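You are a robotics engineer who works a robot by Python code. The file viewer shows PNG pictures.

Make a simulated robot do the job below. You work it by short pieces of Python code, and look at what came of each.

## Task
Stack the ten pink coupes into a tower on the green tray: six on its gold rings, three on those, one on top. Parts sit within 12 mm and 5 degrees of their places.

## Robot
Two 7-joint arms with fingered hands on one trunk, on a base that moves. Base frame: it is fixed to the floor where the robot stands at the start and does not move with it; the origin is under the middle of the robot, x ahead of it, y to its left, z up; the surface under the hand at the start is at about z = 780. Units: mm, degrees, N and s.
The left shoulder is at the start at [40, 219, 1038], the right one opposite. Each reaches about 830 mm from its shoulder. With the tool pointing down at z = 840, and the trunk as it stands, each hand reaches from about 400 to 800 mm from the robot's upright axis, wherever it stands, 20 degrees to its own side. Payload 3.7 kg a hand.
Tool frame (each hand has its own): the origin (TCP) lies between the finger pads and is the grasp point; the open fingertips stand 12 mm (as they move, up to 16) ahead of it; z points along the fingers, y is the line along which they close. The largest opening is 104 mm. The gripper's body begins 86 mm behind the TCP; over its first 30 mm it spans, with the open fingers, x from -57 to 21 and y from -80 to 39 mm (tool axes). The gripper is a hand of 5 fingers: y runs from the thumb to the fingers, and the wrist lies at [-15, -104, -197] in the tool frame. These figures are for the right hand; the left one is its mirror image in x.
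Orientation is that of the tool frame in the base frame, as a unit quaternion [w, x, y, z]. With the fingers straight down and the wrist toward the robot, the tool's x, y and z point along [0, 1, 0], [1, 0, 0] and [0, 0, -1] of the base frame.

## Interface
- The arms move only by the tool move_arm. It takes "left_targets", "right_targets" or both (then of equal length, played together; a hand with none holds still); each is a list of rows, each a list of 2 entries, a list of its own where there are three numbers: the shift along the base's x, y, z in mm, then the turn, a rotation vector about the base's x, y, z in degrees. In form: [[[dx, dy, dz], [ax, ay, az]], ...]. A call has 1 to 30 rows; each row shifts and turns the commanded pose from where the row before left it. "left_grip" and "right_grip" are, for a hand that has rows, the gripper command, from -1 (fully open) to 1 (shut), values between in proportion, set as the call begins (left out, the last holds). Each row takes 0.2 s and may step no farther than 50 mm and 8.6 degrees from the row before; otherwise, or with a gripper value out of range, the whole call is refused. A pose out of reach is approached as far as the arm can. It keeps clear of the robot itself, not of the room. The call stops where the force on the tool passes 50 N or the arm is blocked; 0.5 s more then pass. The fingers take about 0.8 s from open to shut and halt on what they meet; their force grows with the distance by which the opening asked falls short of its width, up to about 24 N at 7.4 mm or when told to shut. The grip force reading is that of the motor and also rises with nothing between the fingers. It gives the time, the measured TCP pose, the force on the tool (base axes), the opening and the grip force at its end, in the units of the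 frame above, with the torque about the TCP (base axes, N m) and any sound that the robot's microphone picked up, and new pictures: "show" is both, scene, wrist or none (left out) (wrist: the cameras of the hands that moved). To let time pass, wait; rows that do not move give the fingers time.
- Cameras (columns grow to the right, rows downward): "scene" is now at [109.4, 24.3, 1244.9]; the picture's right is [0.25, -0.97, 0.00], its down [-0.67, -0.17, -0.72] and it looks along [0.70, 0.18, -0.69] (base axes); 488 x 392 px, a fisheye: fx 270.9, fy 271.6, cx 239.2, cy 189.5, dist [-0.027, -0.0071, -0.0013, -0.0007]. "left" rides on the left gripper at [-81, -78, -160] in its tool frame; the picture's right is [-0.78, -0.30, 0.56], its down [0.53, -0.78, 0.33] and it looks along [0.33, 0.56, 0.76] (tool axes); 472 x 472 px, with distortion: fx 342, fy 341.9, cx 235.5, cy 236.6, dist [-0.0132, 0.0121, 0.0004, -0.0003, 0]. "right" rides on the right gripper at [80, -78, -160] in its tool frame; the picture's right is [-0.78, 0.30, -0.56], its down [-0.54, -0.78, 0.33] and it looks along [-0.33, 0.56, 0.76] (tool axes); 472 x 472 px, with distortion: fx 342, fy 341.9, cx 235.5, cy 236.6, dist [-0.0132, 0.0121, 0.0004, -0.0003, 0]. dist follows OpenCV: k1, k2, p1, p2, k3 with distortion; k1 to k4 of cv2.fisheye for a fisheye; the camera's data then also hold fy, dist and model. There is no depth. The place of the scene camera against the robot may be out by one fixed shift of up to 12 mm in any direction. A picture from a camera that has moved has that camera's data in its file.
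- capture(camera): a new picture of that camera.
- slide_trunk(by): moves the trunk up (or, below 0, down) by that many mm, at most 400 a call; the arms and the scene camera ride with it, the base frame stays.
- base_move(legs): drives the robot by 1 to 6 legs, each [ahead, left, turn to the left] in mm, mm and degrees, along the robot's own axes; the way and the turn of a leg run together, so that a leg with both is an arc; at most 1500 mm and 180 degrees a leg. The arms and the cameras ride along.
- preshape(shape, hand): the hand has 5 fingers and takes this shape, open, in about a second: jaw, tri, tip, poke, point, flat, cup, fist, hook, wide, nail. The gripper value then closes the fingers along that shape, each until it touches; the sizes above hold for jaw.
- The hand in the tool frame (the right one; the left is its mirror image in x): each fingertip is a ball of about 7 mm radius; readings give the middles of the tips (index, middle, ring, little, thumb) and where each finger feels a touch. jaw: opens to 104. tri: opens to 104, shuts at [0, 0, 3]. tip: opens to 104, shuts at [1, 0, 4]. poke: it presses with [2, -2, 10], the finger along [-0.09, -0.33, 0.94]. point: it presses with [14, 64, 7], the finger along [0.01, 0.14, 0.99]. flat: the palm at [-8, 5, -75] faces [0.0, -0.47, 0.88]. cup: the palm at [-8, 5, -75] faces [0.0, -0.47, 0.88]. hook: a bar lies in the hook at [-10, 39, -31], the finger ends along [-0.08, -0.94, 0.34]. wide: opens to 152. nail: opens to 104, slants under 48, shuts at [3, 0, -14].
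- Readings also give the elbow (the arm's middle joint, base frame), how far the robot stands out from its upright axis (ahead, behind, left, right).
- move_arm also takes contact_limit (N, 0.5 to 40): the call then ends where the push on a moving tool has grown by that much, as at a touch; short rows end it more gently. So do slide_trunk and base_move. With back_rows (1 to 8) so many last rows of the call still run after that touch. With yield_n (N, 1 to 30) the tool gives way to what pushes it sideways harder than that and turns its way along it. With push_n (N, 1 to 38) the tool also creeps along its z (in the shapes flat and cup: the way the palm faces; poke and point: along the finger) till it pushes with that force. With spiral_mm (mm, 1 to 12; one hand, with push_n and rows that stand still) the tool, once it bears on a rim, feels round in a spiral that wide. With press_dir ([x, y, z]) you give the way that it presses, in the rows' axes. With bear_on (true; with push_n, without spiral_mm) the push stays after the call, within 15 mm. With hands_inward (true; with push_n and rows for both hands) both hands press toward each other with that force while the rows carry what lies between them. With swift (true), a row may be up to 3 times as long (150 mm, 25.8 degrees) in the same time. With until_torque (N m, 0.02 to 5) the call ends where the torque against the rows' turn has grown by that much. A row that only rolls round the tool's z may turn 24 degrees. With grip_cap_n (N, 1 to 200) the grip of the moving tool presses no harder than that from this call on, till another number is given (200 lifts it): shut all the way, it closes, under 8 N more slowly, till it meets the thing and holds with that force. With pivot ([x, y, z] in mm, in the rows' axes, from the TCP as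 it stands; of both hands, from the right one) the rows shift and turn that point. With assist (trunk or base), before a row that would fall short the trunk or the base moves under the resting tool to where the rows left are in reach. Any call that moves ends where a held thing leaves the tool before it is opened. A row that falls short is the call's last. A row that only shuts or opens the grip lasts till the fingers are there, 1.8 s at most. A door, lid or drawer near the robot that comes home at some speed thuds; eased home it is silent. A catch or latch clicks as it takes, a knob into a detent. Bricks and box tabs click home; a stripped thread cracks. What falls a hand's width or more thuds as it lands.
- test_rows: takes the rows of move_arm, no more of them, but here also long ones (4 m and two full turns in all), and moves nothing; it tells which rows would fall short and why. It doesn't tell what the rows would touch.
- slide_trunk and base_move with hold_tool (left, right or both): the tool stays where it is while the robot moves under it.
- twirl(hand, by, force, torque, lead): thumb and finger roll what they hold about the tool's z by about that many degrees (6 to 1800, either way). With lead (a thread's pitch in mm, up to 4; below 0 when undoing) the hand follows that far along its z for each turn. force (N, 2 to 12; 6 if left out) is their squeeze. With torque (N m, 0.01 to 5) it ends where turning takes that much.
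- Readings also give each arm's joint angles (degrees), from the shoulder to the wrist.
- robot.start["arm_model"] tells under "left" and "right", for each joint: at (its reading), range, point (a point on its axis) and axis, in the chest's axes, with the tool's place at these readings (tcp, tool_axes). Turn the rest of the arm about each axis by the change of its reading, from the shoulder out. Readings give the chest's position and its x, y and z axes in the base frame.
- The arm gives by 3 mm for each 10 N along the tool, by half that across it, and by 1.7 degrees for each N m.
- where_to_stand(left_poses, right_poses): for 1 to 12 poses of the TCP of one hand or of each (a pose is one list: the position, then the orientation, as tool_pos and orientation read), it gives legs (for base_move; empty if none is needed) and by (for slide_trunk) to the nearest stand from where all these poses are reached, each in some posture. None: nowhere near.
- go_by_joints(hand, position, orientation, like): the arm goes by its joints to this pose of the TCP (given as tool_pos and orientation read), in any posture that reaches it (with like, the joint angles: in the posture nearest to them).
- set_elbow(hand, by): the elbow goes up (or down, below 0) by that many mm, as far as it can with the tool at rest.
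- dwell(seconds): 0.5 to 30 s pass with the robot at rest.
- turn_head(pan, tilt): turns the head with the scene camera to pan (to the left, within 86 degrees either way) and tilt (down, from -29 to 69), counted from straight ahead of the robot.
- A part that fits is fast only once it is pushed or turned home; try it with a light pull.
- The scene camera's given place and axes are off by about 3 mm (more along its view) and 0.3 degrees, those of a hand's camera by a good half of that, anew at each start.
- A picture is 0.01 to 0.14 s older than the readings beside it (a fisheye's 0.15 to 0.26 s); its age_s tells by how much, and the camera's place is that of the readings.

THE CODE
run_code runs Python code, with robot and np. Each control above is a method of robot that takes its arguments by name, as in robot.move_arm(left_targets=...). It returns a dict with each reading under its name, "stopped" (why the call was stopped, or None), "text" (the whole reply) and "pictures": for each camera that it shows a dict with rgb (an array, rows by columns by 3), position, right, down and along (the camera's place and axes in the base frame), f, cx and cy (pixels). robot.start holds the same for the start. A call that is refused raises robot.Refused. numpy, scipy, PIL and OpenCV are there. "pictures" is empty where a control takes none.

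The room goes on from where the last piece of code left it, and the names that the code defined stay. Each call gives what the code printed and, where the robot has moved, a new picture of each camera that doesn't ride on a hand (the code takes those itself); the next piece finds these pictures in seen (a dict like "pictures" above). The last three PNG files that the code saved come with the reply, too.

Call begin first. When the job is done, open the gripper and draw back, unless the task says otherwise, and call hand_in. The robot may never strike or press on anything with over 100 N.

Request:
begin()

```text
The code runs in /workdir/runs/start0.
t: 0.0
left_tool_pos: [399.4, 362.1, 1043.2]
left_orientation: [-0.001, 0.707, 0.707, 0.0]
left_ft_force: [0.0, 0.0, 0.2]
left_ft_torque: [-0.02, -0.02, 0.03]
left_opening: 103.8
left_gripper_force: 0.1
left_shape: jaw
left_fingertips: [[-6.4, 58.2, 3.1], [11.5, 58.5, 4.6], [28.5, 60.0, -0.1], [42.4, 57.3, -19.1], [0.3, -59.0, 2.4]]
left_joint angles: [69.3, 66.1, -17.3, 115.2, 77.9, -113.6, 32.9]
left_elbow: [171.8, 506.2, 1007.5]
right_tool_pos: [420.5, -62.8, 1067.5]
right_orientation: [0.0, 0.708, 0.706, 0.0]
right_ft_force: [0.0, 0.6, -0.9]
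right_ft_torque: [0.0, 0.0, 0.0]
right_opening: 103.7
right_gripper_force: 0.0
right_shape: jaw
right_fingertips: [[6.3, 58.2, 3.3], [-10.8, 59.5, 4.4], [-27.5, 59.6, -0.2], [-43.0, 56.4, -18.8], [-0.2, -59.3, 1.6]]
right_joint angles: [134.9, 30.4, -96.4, 109.8, 95.6, -85.5, 78.8]
right_elbow: [241.4, -367.1, 1236.8]
trunk travel left (down, up): [-275.0, 196.0]
robot x, y, heading: [0.6, -1.5, 0.0]
stands out: [498.0, 409.0, 585.0, 424.0]
chest position: [1.1, 1.3, 1037.7]
chest axes: [[1.0, 0.0, -0.0009], [0.0, 1.0, -0.0013], [0.0009, 0.0013, 1.0]]
head pan, tilt: [14.4, 43.6]
at 0 s; pictures: scene
```

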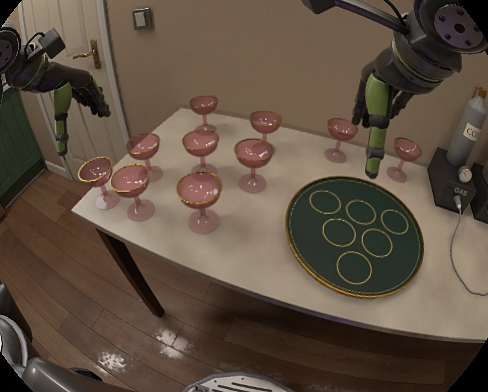

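```python
import cv2, numpy as np, json
from PIL import Image
print(robot.start.keys())
print(robot.start['arm_model'])
def save(p,name,scale=2):
    im=Image.fromarray(p['rgb']); im=im.resize((im.width*scale,im.height*scale),Image.LANCZOS); im.save(name)
P0={}
for c in ['scene','left','right']:
    r=robot.capture(camera=c)
    p=r['pictures'][c]; P0[c]=p
    print(c,{k:v for k,v in p.items() if k!='rgb'})
    save(p,c+'.png',3 if c=='scene' else 2)
```

```text
dict_keys(['stopped', 'text', 't', 'left_tool_pos', 'left_orientation', 'left_ft_force', 'left_ft_torque', 'left_opening', 'left_gripper_force', 'left_shape', 'left_fingertips', 'left_joint angles', 'left_elbow', 'right_tool_pos', 'right_orientation', 'right_ft_force', 'right_ft_torque', 'right_opening', 'right_gripper_force', 'right_shape', 'right_fingertips', 'right_joint angles', 'right_elbow', 'trunk travel left (down, up)', 'robot x, y, heading', 'stands out', 'chest position', 'chest axes', 'head pan, tilt', 'pictures', 'arm_model'])
{'left': {'at': [69.32, 66.07, -17.29, 115.18, 77.95, -113.6, 32.88], 'range': [[-66.0, 170.0], [-23.0, 147.0], [-147.0, 147.0], [2.0, 144.0], [-164.0, 164.0], [-115.0, 115.0], [-172.0, 172.0]], 'point': [[39.1, 149.3, 0.8], [39.1, 217.8, 0.9], [75.2, 304.8, -12.6], [171.3, 505.4, -28.1], [218.1, 474.2, 49.4], [292.4, 374.8, 205.1], [325.5, 374.9, 161.2]], 'axis': [[0.0, -1.0, -0.0013], [0.3524, -0.0012, 0.9359], [-0.3795, -0.9142, 0.1418], [0.712, -0.3865, -0.5862], [-0.3731, 0.499, -0.7822], [-0.433, -0.8392, -0.3288], [-0.6026, -0.0018, 0.7981]], 'slides': [False, False, False, False, False, False, False], 'tcp': [397.0, 360.2, 8.0], 'tool_axes': [[-0.0003, 1.0, 0.002], [1.0, 0.0003, 0.0009], [0.0009, 0.002, -1.0]]}, 'right': {'at': [134.91, 30.42, -96.38, 109.82, 95.63, -85.47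, 78.82], 'range': [[-66.0, 170.0], [-23.0, 147.0], [-147.0, 147.0], [2.0, 144.0], [-164.0, 164.0], [-115.0, 115.0], [-172.0, 172.0]], 'point': [[39.1, -151.9, 0.4], [39.1, -220.4, 0.3], [97.1, -268.7, 58.3], [241.3, -364.2, 199.0], [274.6, -276.3, 217.5], [314.9, -81.6, 228.5], [348.0, -81.5, 184.6]], 'axis': [[0.0, -1.0, -0.0013], [0.7066, 0.0009, -0.7076], [0.6102, -0.5071, 0.6087], [-0.6624, 0.0949, 0.7431], [0.2019, 0.9779, 0.0551], [0.7829, -0.195, 0.5908], [0.6026, 0.0012, -0.798]], 'slides': [False, False, False, False, False, False, False], 'tcp': [419.5, -66.3, 31.4], 'tool_axes': [[0.0002, 1.0, 0.0017], [1.0, -0.0002, 0.001], [0.001, 0.0017, -1.0]]}}
scene {'position': array([ 109.4,   24.3, 1244.9]), 'right': array([ 0.2495, -0.9684,  0.001 ]), 'down': array([-0.6686, -0.173 , -0.7233]), 'along': array([ 0.7006,  0.1798, -0.6906]), 'f': 270.9, 'cx': 239.2, 'cy': 189.5, 'fy': 271.6, 'dist': array([-0.027 , -0.0071, -0.0013, -0.0007]), 'model': 'fisheye', 'age_s': 0.156}
left {'position': array([ 320.4,  282.1, 1202.3]), 'right': array([-0.2966, -0.7765, -0.556 ]), 'down': array([-0.7768,  0.5348, -0.3325]), 'along': array([ 0.5556,  0.3333, -0.7618]), 'f': 342.0, 'cx': 235.5, 'cy': 236.6, 'fy': 341.9, 'dist': array([-0.0132,  0.0121,  0.0004, -0.0003,  0.    ]), 'model': 'radial', 'age_s': 0.131}
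right {'position': array([ 343.2,   17.3, 1228.2]), 'right': array([ 0.2952, -0.7761,  0.5572]), 'down': array([-0.777 , -0.5344, -0.3328]), 'along': array([ 0.5561, -0.3347, -0.7607]), 'f': 342.0, 'cx': 235.5, 'cy': 236.6, 'fy': 341.9, 'dist': array([-0.0132,  0.0121,  0.0004, -0.0003,  0.    ]), 'model': 'radial', 'age_s': 0.105}
at 0 s; pictures: scene.png, left.png, right.png
```

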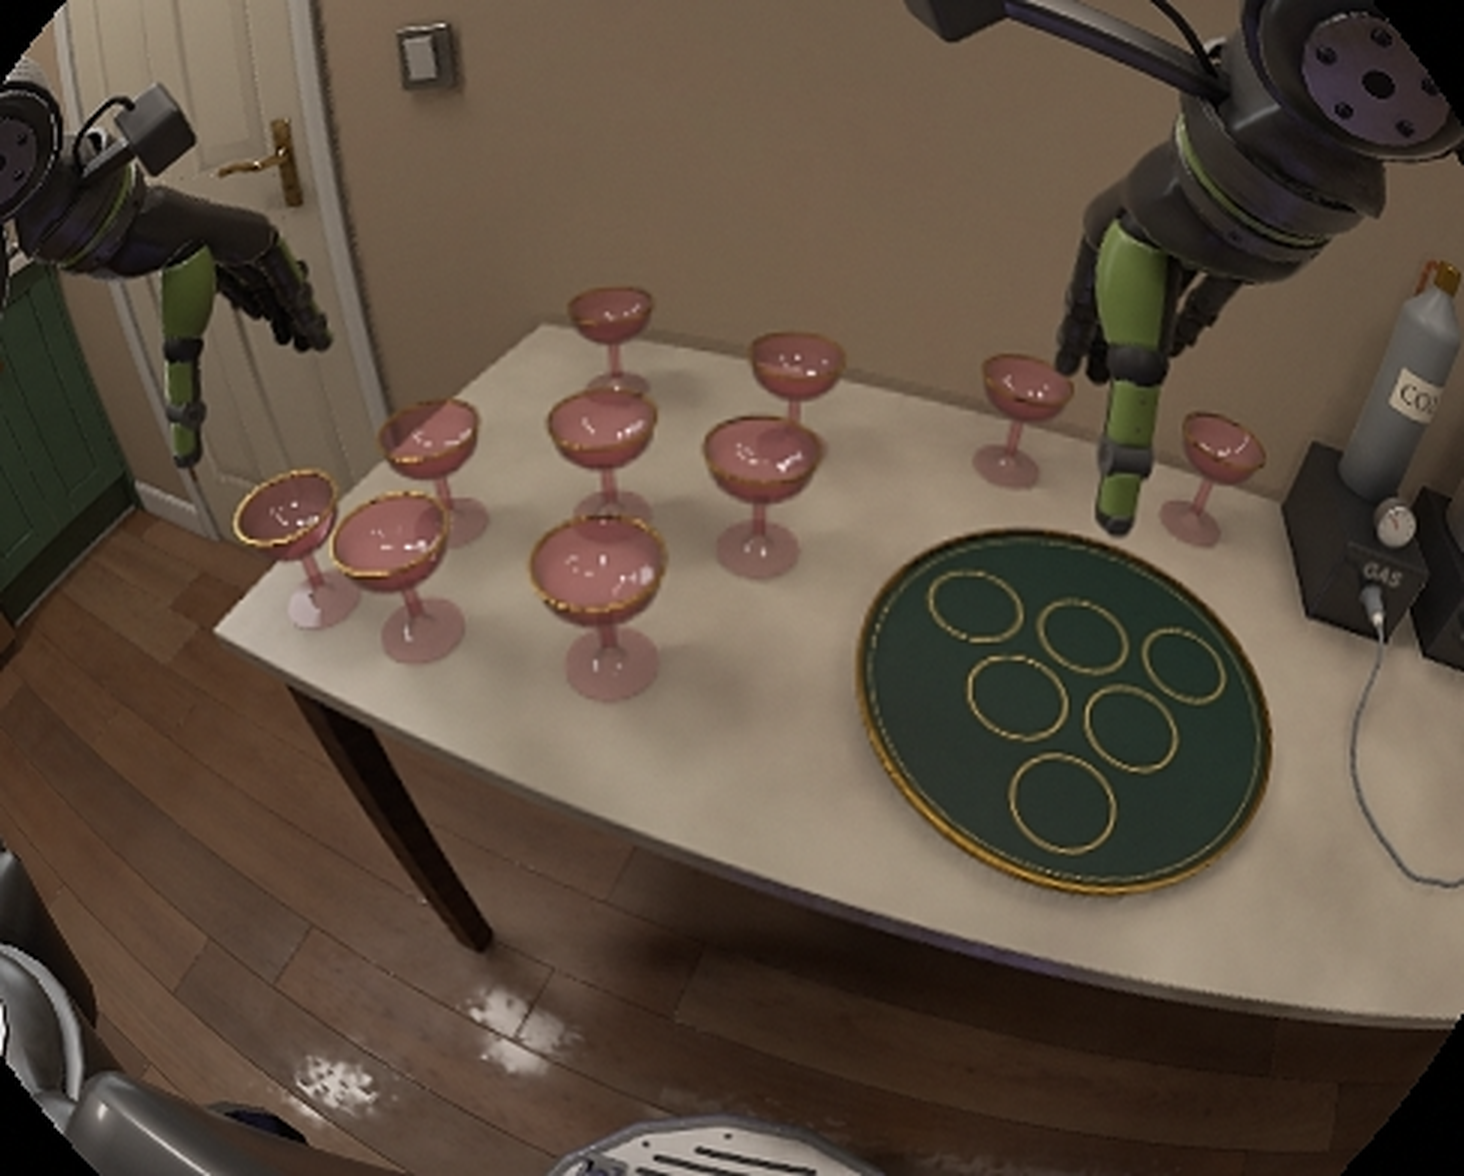

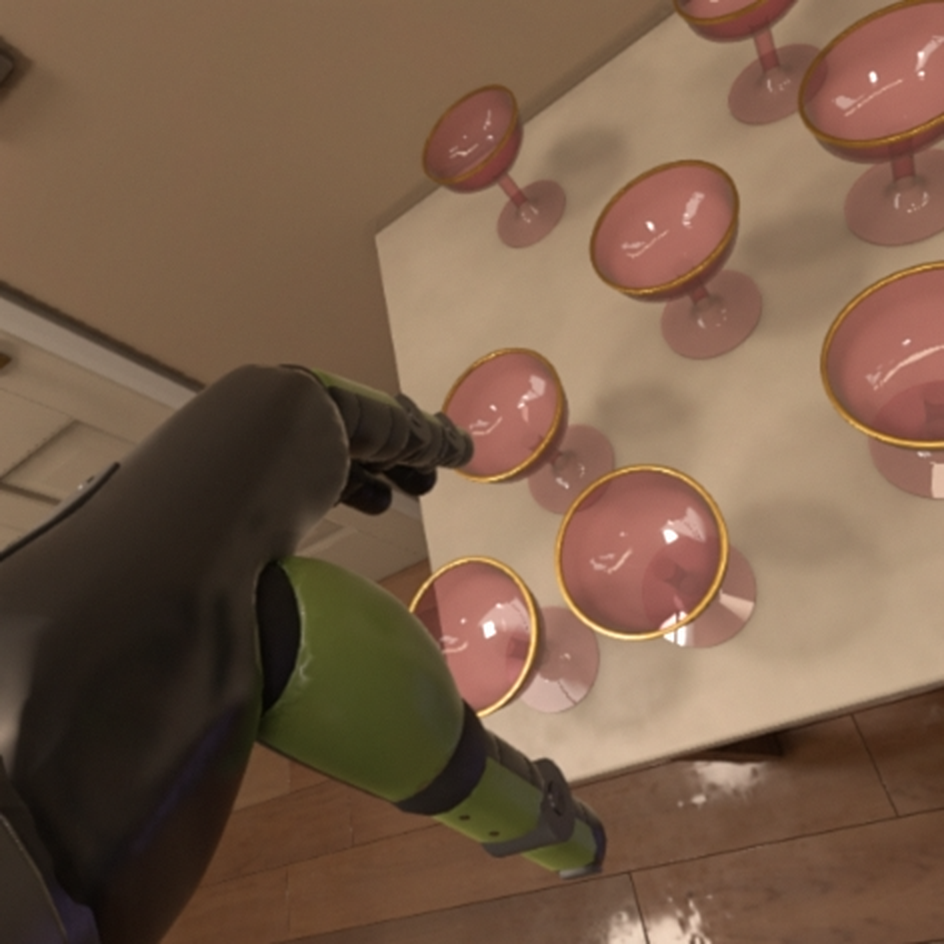

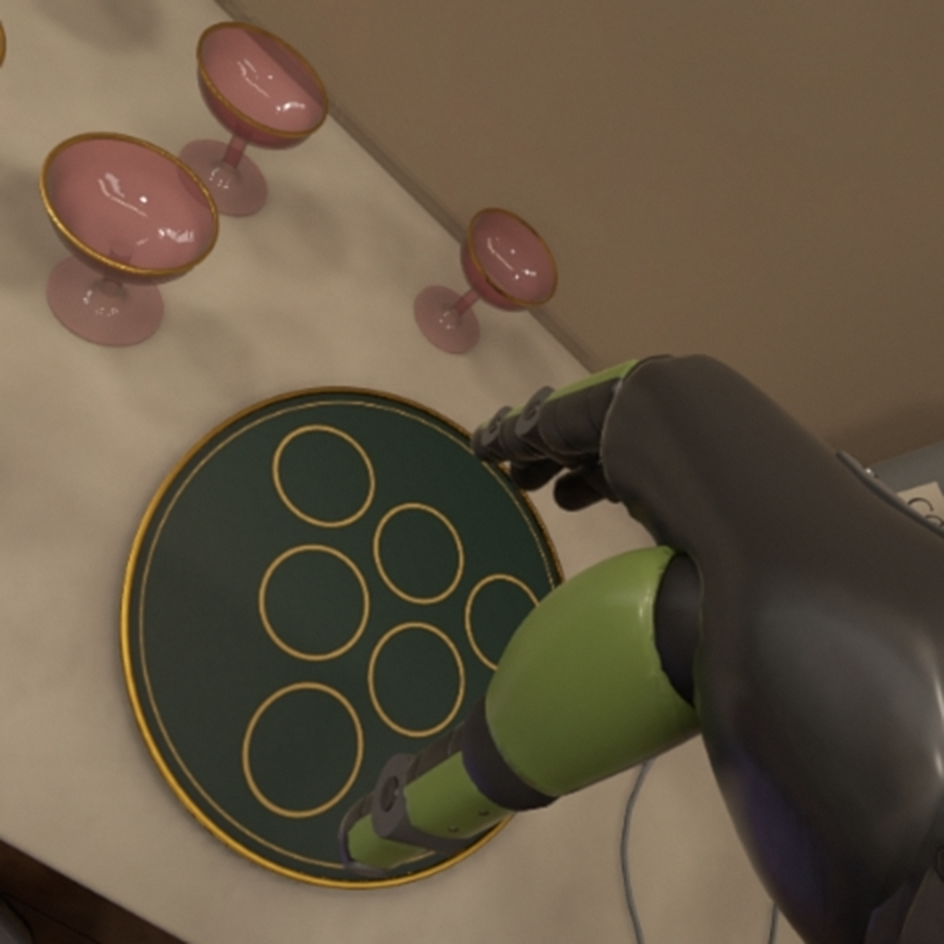

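```python
from scipy.spatial.transform import Rotation as Rot
from scipy.optimize import least_squares
import scipy.ndimage as ndi
np.set_printoptions(precision=1,suppress=True,linewidth=160)
def camR(p): return np.array([p['right'],p['down'],p['along']],float)
def proj(p,X):
    X=np.atleast_2d(np.asarray(X,float)); c=(X-p['position'])@camR(p).T
    d=p['dist']
    if p['model']=='fisheye':
        r=np.hypot(c[:,0],c[:,1]); th=np.arctan2(r,c[:,2])
        td=th*(1+d[0]*th**2+d[1]*th**4+d[2]*th**6+d[3]*th**8)
        x=c[:,0]/np.maximum(r,1e-9)*td; y=c[:,1]/np.maximum(r,1e-9)*td
    else:
        a=c[:,0]/c[:,2]; b=c[:,1]/c[:,2]; r2=a*a+b*b
        k=1+d[0]*r2+d[1]*r2**2+d[4]*r2**3
        x=a*k+2*d[2]*a*b+d[3]*(r2+2*a*a); y=b*k+d[2]*(r2+2*b*b)+2*d[3]*a*b
    return np.c_[x*p['f']+p['cx'],y*p['fy']+p['cy']]
def rays(p,uv):
    uv=np.atleast_2d(np.asarray(uv,float))
    K=np.array([[p['f'],0,p['cx']],[0,p['fy'],p['cy']],[0,0,1]])
    if p['model']=='fisheye':
        x=(uv[:,0]-p['cx'])/p['f']; y=(uv[:,1]-p['cy'])/p['fy']; td=np.hypot(x,y); th=td.copy(); d=p['dist']
        for i in range(20): th=td/(1+d[0]*th**2+d[1]*th**4+d[2]*th**6+d[3]*th**8)
        s=np.sin(th)/np.maximum(td,1e-9); c=np.c_[x*s,y*s,np.cos(th)]
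    else:
        n=cv2.undistortPoints(uv.reshape(-1,1,2),K,np.array(p['dist'],float)).reshape(-1,2)
        c=np.c_[n,np.ones(len(n))]; c/=np.linalg.norm(c,axis=1)[:,None]
    return c@camR(p)
def onz(p,uv,z):
    r=rays(p,uv); t=(z-p['position'][2])/r[:,2]; return p['position']+r*t[:,None]
def tri(obs):
    A=np.zeros((3,3));b=np.zeros(3)
    for p,uv in obs:
        r=rays(p,uv)[0]; M=np.eye(3)-np.outer(r,r); A+=M; b+=M@p['position']
    X=np.linalg.solve(A,b)
    return X,[np.linalg.norm(proj(p,X)[0]-uv) for p,uv in obs]
S,L,R_=P0['scene'],P0['left'],P0['right']
def u(x,y,s): return np.array([(x+.5)/s-.5,(y+.5)/s-.5])
feet=[(322,600),(423,630),(612,664),(455,521),(612,515),(758,549),(617,388),(795,445),(1006,466),(1190,523)]
rims=[(286,510),(390,535),(598,564),(429,430),(602,419),(762,450),(611,303),(797,356),(1027,378),(1223,441)]
for f,r in zip(feet,rims):
    print(onz(S,u(*f,3),780)[0],onz(S,u(*r,3),890)[0])
print(tri([(S,u(762,450,3)),(R_,u(128,204,2))]))
print(tri([(S,u(758,549,3)),(R_,u(105,298,2))]))
print(tri([(S,u(602,419,3)),(L,u(664,228,2))]))
print(tri([(S,u(390,535,3)),(L,u(642,552,2))]))
rs=[(975,606),(1083,636),(1184,665),(1017,697),(1131,728),(1062,803)]
rr=[(324,476),(419,553),(508,622),(314,602),(417,679),(303,749)]
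for a,b in zip(rs,rr): print(tri([(S,u(*a,3)),(R_,u(*b,2))]))
print(onz(S,[u(217,632,3),u(540,324,3),u(1400,1015,3),u(1280,497,3)],780))
```

```text
[457.4 470.1 780. ] [450.  457.6 890. ]
[453.2 358.4 780. ] [445.4 350.1 890. ]
[462.5 196.9 780. ] [455.  192.9 890. ]
[582.7 396.7 780. ] [570.9 390.4 890. ]
[625.5 255.7 780. ] [615.1 251.  890. ]
[613.9 119.1 780. ] [603.9 117.5 890. ]
[835.6 327.9 780. ] [826.7 323.5 890. ]
[774.3 116.2 780. ] [758.2 117.6 890. ]
[801.4 -99.6 780. ] [790.4 -96.8 890. ]
[ 767.9 -303.1  780. ] [ 754.6 -295.1  890. ]
(array([616.5, 119.8, 880.7]), [np.float64(0.074428741962923), np.float64(0.2167452708689304)])
(array([624.4, 121. , 770.2]), [np.float64(0.06652917384837533), np.float64(0.1677346778894194)])
(array([615.8, 251.3, 889. ]), [np.float64(0.16971264267803415), np.float64(0.3826877600901916)])
(array([449.9, 350.9, 887.7]), [np.float64(1.175946085340106), np.float64(2.6038734381573723)])
(array([592.7, -69.1, 779.1]), [np.float64(0.11217323534088315), np.float64(0.19882766748879002)])
(array([ 579.5, -163.3,  779.7]), [np.float64(0.38043109381038065), np.float64(0.6309980833645851)])
(array([ 570.5, -260.6,  775.9]), [np.float64(0.2587227731260194), np.float64(0.4294589915183439)])
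(array([ 505.4, -105.3,  777.3]), [np.float64(0.489815000605019), np.float64(0.8291113640720698)])
(array([ 492. , -199.6,  778.6]), [np.float64(0.6193177691642519), np.float64(1.0259048656180685)])
(array([ 417.7, -141.4,  776.1]), [np.float64(0.7001291544787189), np.float64(1.1850898161464034)])
[[ 392.3  555.5  780. ]
 [ 971.3  486.9  780. ]
 [ 256.5 -443.   780. ]
 [ 859.4 -449.6  780. ]]
at 0 s; pictures: none, as the robot has not moved
```

```python
import time
ST=dict(robot.start)
def upd(r):
    for k,v in r.items():
        if k not in('pictures','text'): ST[k]=v
    return r
def pose(h):
    q=ST[h+'_orientation']; return np.array(ST[h+'_tool_pos'],float),Rot.from_quat([q[1],q[2],q[3],q[0]])
RD=Rot.from_matrix(np.array([[0,1,0],[1,0,0],[0,0,-1]]).T)
def Rdown(yaw): return Rot.from_euler('z',yaw,degrees=True)*RD
def yawof(R):
    y=R.as_matrix()[:,1]; return np.degrees(np.arctan2(y[1],y[0]))
def quat(R):
    q=R.as_quat(); return [float(q[3]),float(q[0]),float(q[1]),float(q[2])]
def mkrows(p0,R0,p1,R1,step=35,astep=7):
    d=np.asarray(p1,float)-p0; rv=np.degrees((R1*R0.inv()).as_rotvec())
    n=int(max(1,np.ceil(np.linalg.norm(d)/step),np.ceil(np.linalg.norm(rv)/astep)))
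    return [[(d/n).tolist(),(rv/n).tolist()] for i in range(n)]
def brief(h,r=None):
    p,R=pose(h); z=R.as_matrix()[:,2]
    print(h,'t',ST['t'],p,'yaw %.1f tilt %.1f'%(yawof(R),np.degrees(np.arccos(-z[2]))),'F',ST[h+'_ft_force'],'op',ST[h+'_opening'],'gf',ST[h+'_gripper_force'],'stop',ST['stopped'])
def goto(h,p1,R1=None,step=35,astep=7,quiet=False,**kw):
    p0,R0=pose(h)
    if R1 is None: R1=R0
    rows=mkrows(p0,R0,p1,R1,step,astep)
    while rows:
        r=upd(robot.move_arm(**{h+'_targets':rows[:30]},**kw)); rows=rows[30:]
        if r['stopped']: break
    if not quiet or r['stopped']: brief(h)
    return r
def cap(c):
    return robot.capture(camera=c)['pictures'][c]
def gold(p):
    a=p['rgb'].astype(float); return (a[...,1]-a[...,2])/(a[...,1]+a[...,2]+30)
def circ(c,r,n=72):
    t=np.arange(n)*2*np.pi/n; return np.c_[c[0]+r*np.cos(t),c[1]+r*np.sin(t),np.full(n,c[2])]
def ridge(p,c,r,w=6,n=72,thr=0.07,G=None):
    if G is None: G=gold(p)
    X=circ(c,r,n)
    if (((X-p['position'])@p['along'])<30).any(): return np.zeros((0,2))
    uv=proj(p,X); tg=np.roll(uv,-1,0)-np.roll(uv,1,0); nm=np.c_[tg[:,1],-tg[:,0]]; nm/=np.linalg.norm(nm,axis=1)[:,None]
    s=np.arange(-w-4,w+4.01,0.25); out=[]; H,W=G.shape
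    for a,m in zip(uv,nm):
        q=a+s[:,None]*m
        if q.min()<1 or q[:,0].max()>W-2 or q[:,1].max()>H-2: continue
        v=ndi.map_coordinates(G,[q[:,1],q[:,0]],order=1); v=ndi.gaussian_filter1d(v,2)
        k=14; sc=v[k:-k]-np.maximum(v[:-2*k],v[2*k:]); i=np.argmax(sc)+k
        if sc.max()<thr: continue
        j=i-4+np.argmax(v[i-4:i+5]); base=max(v[i-k],v[i+k]); lo=max(j-8,0)
        ww=np.clip(v[lo:j+9]-(base+v[j])/2,0,None)
        if ww.sum()<=0: continue
        out.append((q[lo:j+9]*ww[:,None]).sum(0)/ww.sum())
    return np.array(out).reshape(-1,2)
def cres(p,uv,c,r):
    # approx pixel distance of points to projected circle
    X=onz(p,uv,c[2]); d=X[:,:2]-np.asarray(c[:2]); t=np.arctan2(d[:,1],d[:,0])
    f=lambda t:proj(p,np.c_[c[0]+r*np.cos(t),c[1]+r*np.sin(t),np.full(len(t),c[2])])
    a=f(t); tg=f(t+.01)-f(t-.01); tg/=np.linalg.norm(tg,axis=1)[:,None]
    return (uv-a)[:,0]*tg[:,1]-(uv-a)[:,1]*tg[:,0]
def fitc(ps,c,r,free='xyzr',ws=(8,4,2),minp=12):
    x=np.array([*c,r],float); idx=['xyzr'.index(k) for k in free]
    for w in ws:
        ob=[(p,ridge(p,x[:3],x[3],w)) for p in ps]; ob=[o for o in ob if len(o[1])>=minp]
        if not ob: return None,None
        def f(v):
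            y=x.copy(); y[idx]=v; return np.concatenate([cres(p,uv,y[:3],y[3]) for p,uv in ob])
        s=least_squares(f,x[idx],loss='cauchy',f_scale=w/4); x[idx]=s.x
    return x,([len(o[1]) for o in ob],round(float(np.median(np.abs(s.fun))),2))
def draw(p,cs,name,scale=2,pts=None):
    im=cv2.resize(p['rgb'],None,fx=scale,fy=scale,interpolation=cv2.INTER_CUBIC)
    for c in cs:
        X=circ(c[:3],c[3],40)
        if (((X-p['position'])@p['along'])<10).any(): continue
        for a in proj(p,X):
            if abs(a).max()<2000: cv2.circle(im,tuple(int(round(v)) for v in (a+.5)*scale-.5),1,(0,255,255),-1)
    if pts is not None:
        for a in proj(p,pts): cv2.circle(im,tuple(int(round(v)) for v in (a+.5)*scale-.5),2,(255,0,0),-1)
    if name: Image.fromarray(im).save(name)
    return im
G0=[onz(S,u(*r,3),885)[0] for r in rims]
for i,g in enumerate(G0):
    print(i,fitc([S],g,45,'xyz'),fitc([L],g,45,'xyzr'[:3]),fitc([R_],g,45,'xyz'), fitc([S,L,R_],g,45))
RG=[tri([(S,u(*a,3)),(R_,u(*b,2))])[0] for a,b in zip(rs,rr)]
for g in RG: print(fitc([S,R_],g,38))
```

```text
0 (array([464.3, 475.5, 877.8,  45. ]), ([35], 0.14)) (array([465.6, 463.7, 876.4,  45. ]), ([36], 0.13)) (None, None) (array([459.5, 457.6, 889.1,  44. ]), ([34, 32], 0.37))
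1 (array([457.2, 362.1, 879.7,  45. ]), ([68], 0.2)) (array([463.3, 355.5, 869.5,  45. ]), ([67], 0.13)) (None, None) (array([456. , 351.9, 886.1,  42.9]), ([69, 67], 0.49))
2 (array([464.9, 198.1, 882.8,  45. ]), ([63], 0.13)) (array([473.2, 192.5, 869.3,  45. ]), ([37], 0.06)) (None, None) (array([463.4, 196.1, 885.4,  44.9]), ([62, 36], 0.33))
3 (array([576.2, 395.3, 886.7,  45. ]), ([30], 0.17)) (array([588.3, 394.6, 873.3,  45. ]), ([60], 0.1)) (None, None) (array([575.2, 389.3, 889.2,  42.9]), ([32, 60], 0.12))
4 (array([631.2, 258.8, 879.3,  45. ]), ([33], 0.14)) (array([634.9, 250.7, 871.9,  45. ]), ([72], 0.12)) (None, None) (array([620.3, 252.2, 887.1,  43. ]), ([34, 72], 0.16))
5 (array([614.4, 119.8, 884. ,  45. ]), ([28], 0.09)) (array([620. , 114.6, 875. ,  45. ]), ([38], 0.06)) (array([624.3, 119.1, 875.3,  45. ]), ([72], 0.13)) (array([620.9, 117.9, 879.2,  44.5]), ([30, 38, 72], 0.33))
6 (None, None) (array([843.8, 321.5, 874.1,  45. ]), ([57], 0.1)) (None, None) (array([ 382.7,  286.8, 1163.2,    5.4]), ([57], 0.1))
7 (array([768.6, 119. , 885.3,  45. ]), ([19], 0.1)) (None, None) (array([780.7, 117.1, 876.9,  45. ]), ([70], 0.14)) (array([775. , 115.9, 881.4,  44.4]), ([19, 71], 0.15))
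8 (None, None) (None, None) (array([ 808.1, -103.1,  877.5,   45. ]), ([49], 0.08)) (array([ 382.4,    7.1, 1198.6,    3.8]), ([49], 0.08))
9 (array([ 759. , -298.5,  889.7,   45. ]), ([16], 0.03)) (None, None) (None, None) (array([ 118.8,   19.7, 1239.8,    0.6]), ([16], 0.03))
(array([594.2, -69.4, 779. ,  37.6]), ([20, 72], 0.2))
(array([ 582.6, -164.2,  775.5,   37.5]), ([13, 72], 0.12))
(array([ 568.6, -257.6,  776.7,   37.2]), ([14, 41], 0.11))
(array([ 507. , -105.2,  777. ,   37.8]), ([48, 72], 0.28))
(array([ 494.1, -199.8,  775.5,   37.7]), ([42, 72], 0.24))
(array([ 419.4, -141.7,  773.9,   38.1]), ([61, 72], 0.41))
at 0 s; pictures: none, as the robot has not moved
```

```python
def test(h,poses):
    p0,R0=pose(h); rows=[]
    for p1,R1 in poses:
        rows.append([(np.array(p1)-p0).tolist(),np.degrees((R1*R0.inv()).as_rotvec()).tolist()]); p0,R0=np.array(p1,float),R1
    r=robot.test_rows(**{h+'_targets':rows}); return r
r=test('right',[([520,-150,1020],Rdown(0)),([620,-200,1020],Rdown(0)),([650,0,1020],Rdown(30)),([500,0,1020],Rdown(60))]); print(r)
r=test('left',[([500,362,1020],Rdown(0)),([620,300,1020],Rdown(0)),([600,200,1020],Rdown(-30)),([500,100,1020],Rdown(-60))]); print(r)
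```

```text
{'stopped': None, 'text': 'every row is in reach\nright fingertips at the last pose, as now bent (base frame): [[524.0, 51.0, 1018.0], [539.0, 44.0, 1017.0], [554.0, 35.0, 1021.0], [566.0, 26.0, 1040.0], [471.0, -53.0, 1019.0]]', 'every row is in reach': '', 'right fingertips at the last pose, as now bent (base frame)': [[524.0, 51.0, 1018.0], [539.0, 44.0, 1017.0], [554.0, 35.0, 1021.0], [566.0, 26.0, 1040.0], [471.0, -53.0, 1019.0]], 'pictures': {}}
{'stopped': None, 'text': 'every row is in reach\nleft fingertips at the last pose, as now bent (base frame): [[522.0, 46.0, 1018.0], [538.0, 54.0, 1017.0], [553.0, 62.0, 1021.0], [564.0, 72.0, 1040.0], [469.0, 151.0, 1019.0]]', 'every row is in reach': '', 'left fingertips at the last pose, as now bent (base frame)': [[522.0, 46.0, 1018.0], [538.0, 54.0, 1017.0], [553.0, 62.0, 1021.0], [564.0, 72.0, 1040.0], [469.0, 151.0, 1019.0]], 'pictures': {}}
at 0 s; pictures: scene
```

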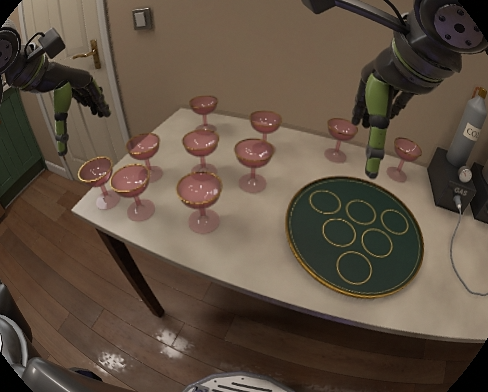

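```python
VR=[];VL=[]
def view(h,lst):
    p=cap(h); p['tool']=pose(h); p['hand']=h; lst.append(p); return p
R_['tool']=pose('right');R_['hand']='right';L['tool']=pose('left');L['hand']='left'
VR.append(R_);VL.append(L)
for p,y in [([480,-200,1020],0),([620,-220,1000],0),([640,-120,1000],35),([500,-100,1000],60),([480,-230,980],30)]:
    goto('right',p,Rdown(y)); view('right',VR); print(ST['right_joint angles'],ST['right_elbow'])
def sheet(ims,name,cols=3):
    while len(ims)%cols: ims=ims+[np.zeros_like(ims[0])]
    Image.fromarray(np.vstack([np.hstack(ims[i:i+cols]) for i in range(0,len(ims),cols)])).save(name)
sheet([p['rgb'] for p in VR],'a.png')
```

```text
right t 2.1 [ 478.7 -201.4 1018.4] yaw -0.2 tilt 0.2 F [0.8, 0.1, -0.7] op 103.7 gf 0.1 stop None
[127.5, 51.6, -101.7, 110.9, 86.2, -79.4, 59.7] [213.8, -452.2, 1163.1]
right t 3.6 [ 622.8 -221.8 1000.9] yaw 0.0 tilt 0.3 F [-1.0, -0.3, 0.1] op 103.7 gf 0.0 stop None
[116.6, 38.1, -103.3, 76.9, 86.3, -69.0, 40.3] [276.1, -403.1, 1151.8]
right t 5.5 [ 637.7 -118.4 1002.4] yaw 35.2 tilt 0.3 F [-0.2, -0.3, 0.9] op 103.7 gf 0.1 stop None
[108.8, 26.9, -92.9, 62.1, 101.6, -65.3, 1.1] [316.7, -344.7, 1133.1]
right t 6.7 [499.6 -99.9 998.5] yaw 59.7 tilt 0.3 F [-0.3, -0.5, 0.5] op 103.7 gf 0.0 stop None
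[109.2, 41.7, -88.0, 93.2, 109.6, -66.9, -6.5] [274.6, -414.3, 1121.2]
right t 8.3 [ 482.5 -229.6  979. ] yaw 30.3 tilt 0.2 F [0.5, 0.0, -0.4] op 103.7 gf 0.1 stop None
[113.3, 62.4, -92.6, 108.0, 95.0, -68.2, 17.8] [194.1, -491.1, 1103.8]
at 8 s; pictures: scene, a.png
```

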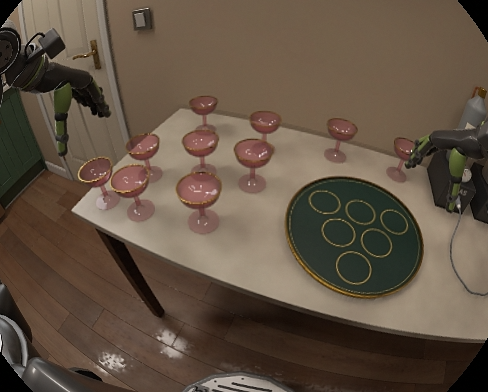

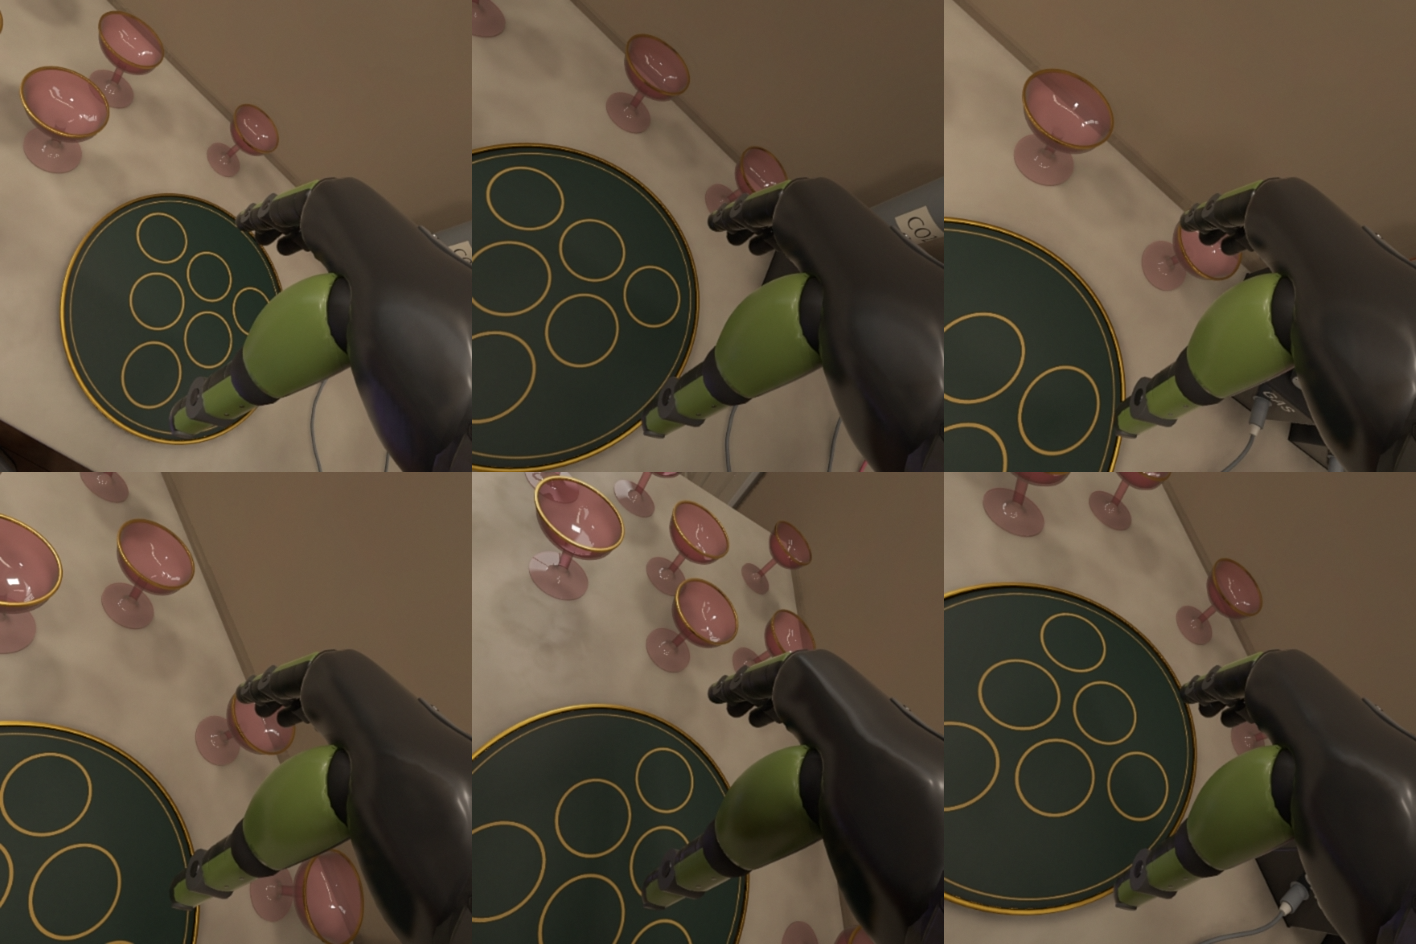

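```python
r=robot.capture(camera='right'); print(r.keys())
goto('right',[400,-330,1050],Rdown(0))
for p,y in [([480,420,1020],0),([620,380,1000],0),([600,250,1000],-35),([480,250,1000],-60),([480,50,1000],-45),([560,-30,1000],-30)]:
    t=test('left',[(p,Rdown(y))])
    if 'every row' not in t['text']: print(t['text']); continue
    goto('left',p,Rdown(y)); upd(robot.dwell(seconds=0.5)); view('left',VL); print(pose('left')[0],ST['left_joint angles'],ST['left_elbow'])
sheet([p['rgb'] for p in VL[1:]],'a.png')
```

```text
dict_keys(['stopped', 'text', 'taken', 'pictures'])
right t 10.5 [ 399.3 -331.1 1051.3] yaw 0.2 tilt 0.3 F [0.3, 0.9, 0.4] op 103.7 gf 0.1 stop None
left t 12.4 [ 482.6  423.  1021.9] yaw 0.0 tilt 0.1 F [-0.2, 0.3, 0.2] op 103.8 gf 0.1 stop None
[ 482.3  422.9 1022. ] [73.7, 65.6, -30.2, 95.0, 71.2, -100.2, 17.0] [178.4, 504.0, 1015.1]
left t 14.4 [617.3 380.6 998.7] yaw 0.0 tilt 0.1 F [0.8, 0.1, -0.4] op 103.8 gf 0.0 stop None
[617.8 380.2 998.3] [82.7, 43.5, -39.5, 68.0, 55.8, -92.1, 9.8] [280.1, 428.9, 1018.5]
left t 17.3 [600.3 249.2 999.5] yaw -35.0 tilt 0.5 F [-0.3, -0.1, 1.0] op 103.8 gf 0.1 stop None
[600.4 248.9 999.4] [80.9, 35.4, -36.9, 72.1, 70.1, -94.5, -9.1] [304.4, 391.4, 1010.6]
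left t 19.2 [ 480.3  250.2 1001.4] yaw -60.1 tilt 0.4 F [-0.8, 0.2, -0.6] op 103.8 gf 0.2 stop None
[ 480.3  250.3 1001.4] [73.8, 48.1, -32.2, 92.7, 93.3, -101.2, -18.4] [254.7, 448.0, 995.7]
left t 21.4 [478.8  49.5 998. ] yaw -45.0 tilt 0.5 F [0.8, 0.1, -0.1] op 103.8 gf 0.0 stop None
[478.8  49.  998.1] [80.9, 25.8, -47.0, 102.8, 72.6, -95.8, 21.5] [328.4, 344.7, 1004.8]
left t 23.3 [ 560.1  -30.1 1001.6] yaw -29.6 tilt 0.4 F [-0.1, 0.4, 0.3] op 103.8 gf 0.1 stop None
[ 560.4  -30.7 1001. ] [87.7, 8.9, -54.6, 78.2, 59.0, -91.8, 29.2] [356.5, 254.5, 1039.2]
at 24 s; pictures: scene, a.png
```

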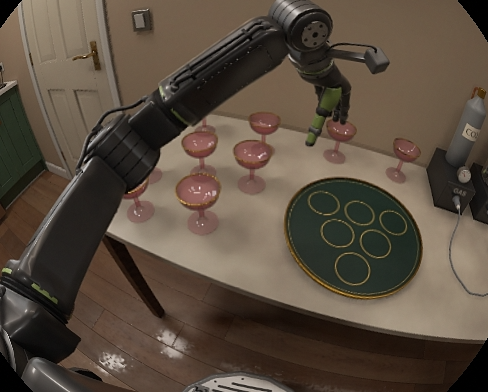

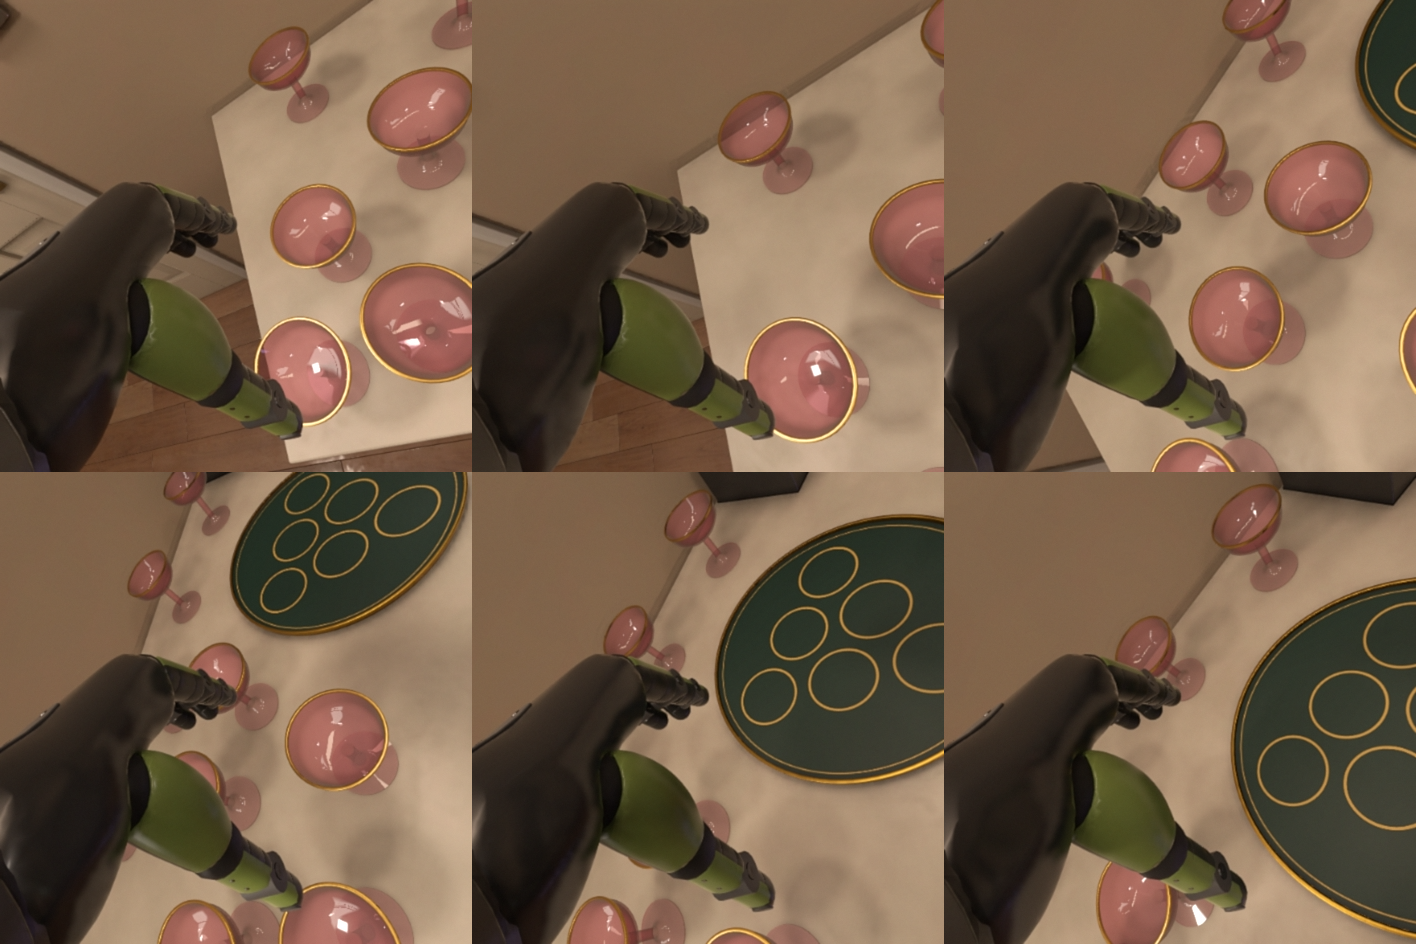

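```python
CAL={'left':np.zeros(6),'right':np.zeros(6),'scene':np.zeros(6)}
def cor(p,c=None):
    if c is None: c=CAL[p['hand']]
    M=camR(p); U,_,Vt=np.linalg.svd(M); M=U@Vt
    q=dict(p); q['position']=p['position']+c[:3]@M
    M2=Rot.from_rotvec(np.radians(c[3:])).as_matrix()@M
    q['right'],q['down'],q['along']=M2
    return q
S['hand']='scene'
GL=np.array([[464,461],[459,352],[465,194],[582,392],[627,251],[620,118],[836,321],[775,116],[802,-102],[769,-300]],float)
RN=np.array([g[:2] for g in RG]); gz,gr,rz,rrad=879.,44.5,776.,37.7
def collect(views,w,minp=14):
    ob=[]
    for p in views:
        q=cor(p); G=gold(p)
        for i,g in enumerate(GL):
            uv=ridge(q,[*g,gz],gr,w,G=G)
            if len(uv)>=minp: ob.append((p,'g',i,uv))
        for i,g in enumerate(RN):
            uv=ridge(q,[*g,rz],rrad,w,G=G)
            if len(uv)>=minp: ob.append((p,'r',i,uv))
    return ob
def bundle(views,w):
    global GL,RN,gz,gr,rz,rrad
    ob=collect(views,w)
    x0=np.r_[GL.ravel(),RN.ravel(),gz,gr,rz,rrad,CAL['left'],CAL['right'],CAL['scene'],np.zeros(6*len(views))]
    vi={id(p):i for i,p in enumerate(views)}
    def f(x,det=False):
        g=x[:20].reshape(10,2); r=x[20:32].reshape(6,2); C={'left':x[36:42],'right':x[42:48],'scene':x[48:54]}
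        e=x[54:].reshape(-1,6)
        qs=[cor(p,C[p['hand']]+e[i]) for i,p in enumerate(views)]
        out=[]
        for p,k,i,uv in ob:
            q=qs[vi[id(p)]]
            rr_=cres(q,uv,[*g[i],x[32]],x[33]) if k=='g' else cres(q,uv,[*r[i],x[34]],x[35])
            s=w/4; out.append(rr_ if det else np.sign(rr_)*s*np.sqrt(np.log1p((rr_/s)**2))/0.6)
        if det: return out
        sg=np.array([1.5]*3+[.2]*3)
        return np.concatenate(out+[C['left']/sg,C['right']/sg,C['scene']/np.array([7]*3+[.3]*3),(e/np.array([.4]*3+[.06]*3)).ravel()])
    s=least_squares(f,x0,max_nfev=12); x=s.x
    GL=x[:20].reshape(10,2); RN=x[20:32].reshape(6,2); gz,gr,rz,rrad=x[32:36]
    CAL['left'],CAL['right'],CAL['scene']=x[36:42],x[42:48],x[48:54]
    d=f(x,True); print('w',w,'nobs',len(ob),'med',np.median(np.abs(np.concatenate(d))))
    return x,ob
t0=time.time()
for w in (8,4,2): x,ob=bundle(VL+VR+[S],w)
print(time.time()-t0)
np.set_printoptions(precision=2)
print(GL,RN,gz,gr,rz,rrad,CAL); print(x[54:].reshape(-1,6))
cs=[[*g,gz,gr] for g in GL]+[[*g,rz,rrad] for g in RN]
sheet([draw(cor(p),cs,None,1) for p in VL[1:]],'a.png')
sheet([draw(cor(p),cs,None,1) for p in VR],'b.png')
```

```text
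w 8 nobs 111 med 0.2457466796034835
w 4 nobs 111 med 0.22757344459244475
w 2 nobs 112 med 0.20672430076852794
357.19935059547424
[[ 467.34  462.79]
 [ 461.58  354.57]
 [ 471.55  195.64]
 [ 586.53  393.71]
 [ 631.04  252.49]
 [ 619.53  117.81]
 [ 838.15  322.15]
 [ 774.13  116.84]
 [ 802.69  -99.63]
 [ 768.98 -299.74]] [[ 591.9   -67.19]
 [ 578.98 -159.36]
 [ 565.83 -251.25]
 [ 505.45 -102.  ]
 [ 492.47 -194.01]
 [ 419.78 -136.99]] 880.9076429514386 44.0664769024095 784.5937475628267 37.178931280772105 {'left': array([-2.49, -2.74, -0.02,  0.07, -0.19,  0.01]), 'right': array([-1.21, -1.2 ,  2.1 , -0.08,  0.02,  0.04]), 'scene': array([ 1.3 , -2.13, 14.27, -0.04, -0.13, -0.18])}
[[-1.09 -0.09 -0.12  0.03  0.09  0.  ]
 [ 0.17  0.37  0.32  0.04 -0.01 -0.03]
 [-0.14 -0.24 -0.66 -0.05 -0.05 -0.09]
 [ 0.47  0.22  0.23 -0.   -0.01  0.  ]
 [-0.16 -0.39 -0.4  -0.02  0.06  0.04]
 [ 0.34 -0.1  -0.12 -0.   -0.07  0.06]
 [ 0.23  0.03  0.74 -0.   -0.02  0.02]
 [ 0.29  0.01  0.17  0.04  0.01  0.12]
 [-0.2  -0.7   0.5  -0.02  0.    0.01]
 [-0.4   0.36 -0.21  0.09  0.09  0.07]
 [ 0.41  0.36  0.03 -0.03 -0.01 -0.13]
 [ 0.13 -0.14 -0.53 -0.12 -0.11 -0.05]
 [-0.32  0.02  0.18  0.04  0.02 -0.03]
 [ 0.   -0.01  0.05 -0.   -0.01 -0.01]]
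at 24 s; pictures: a.png, b.png
```

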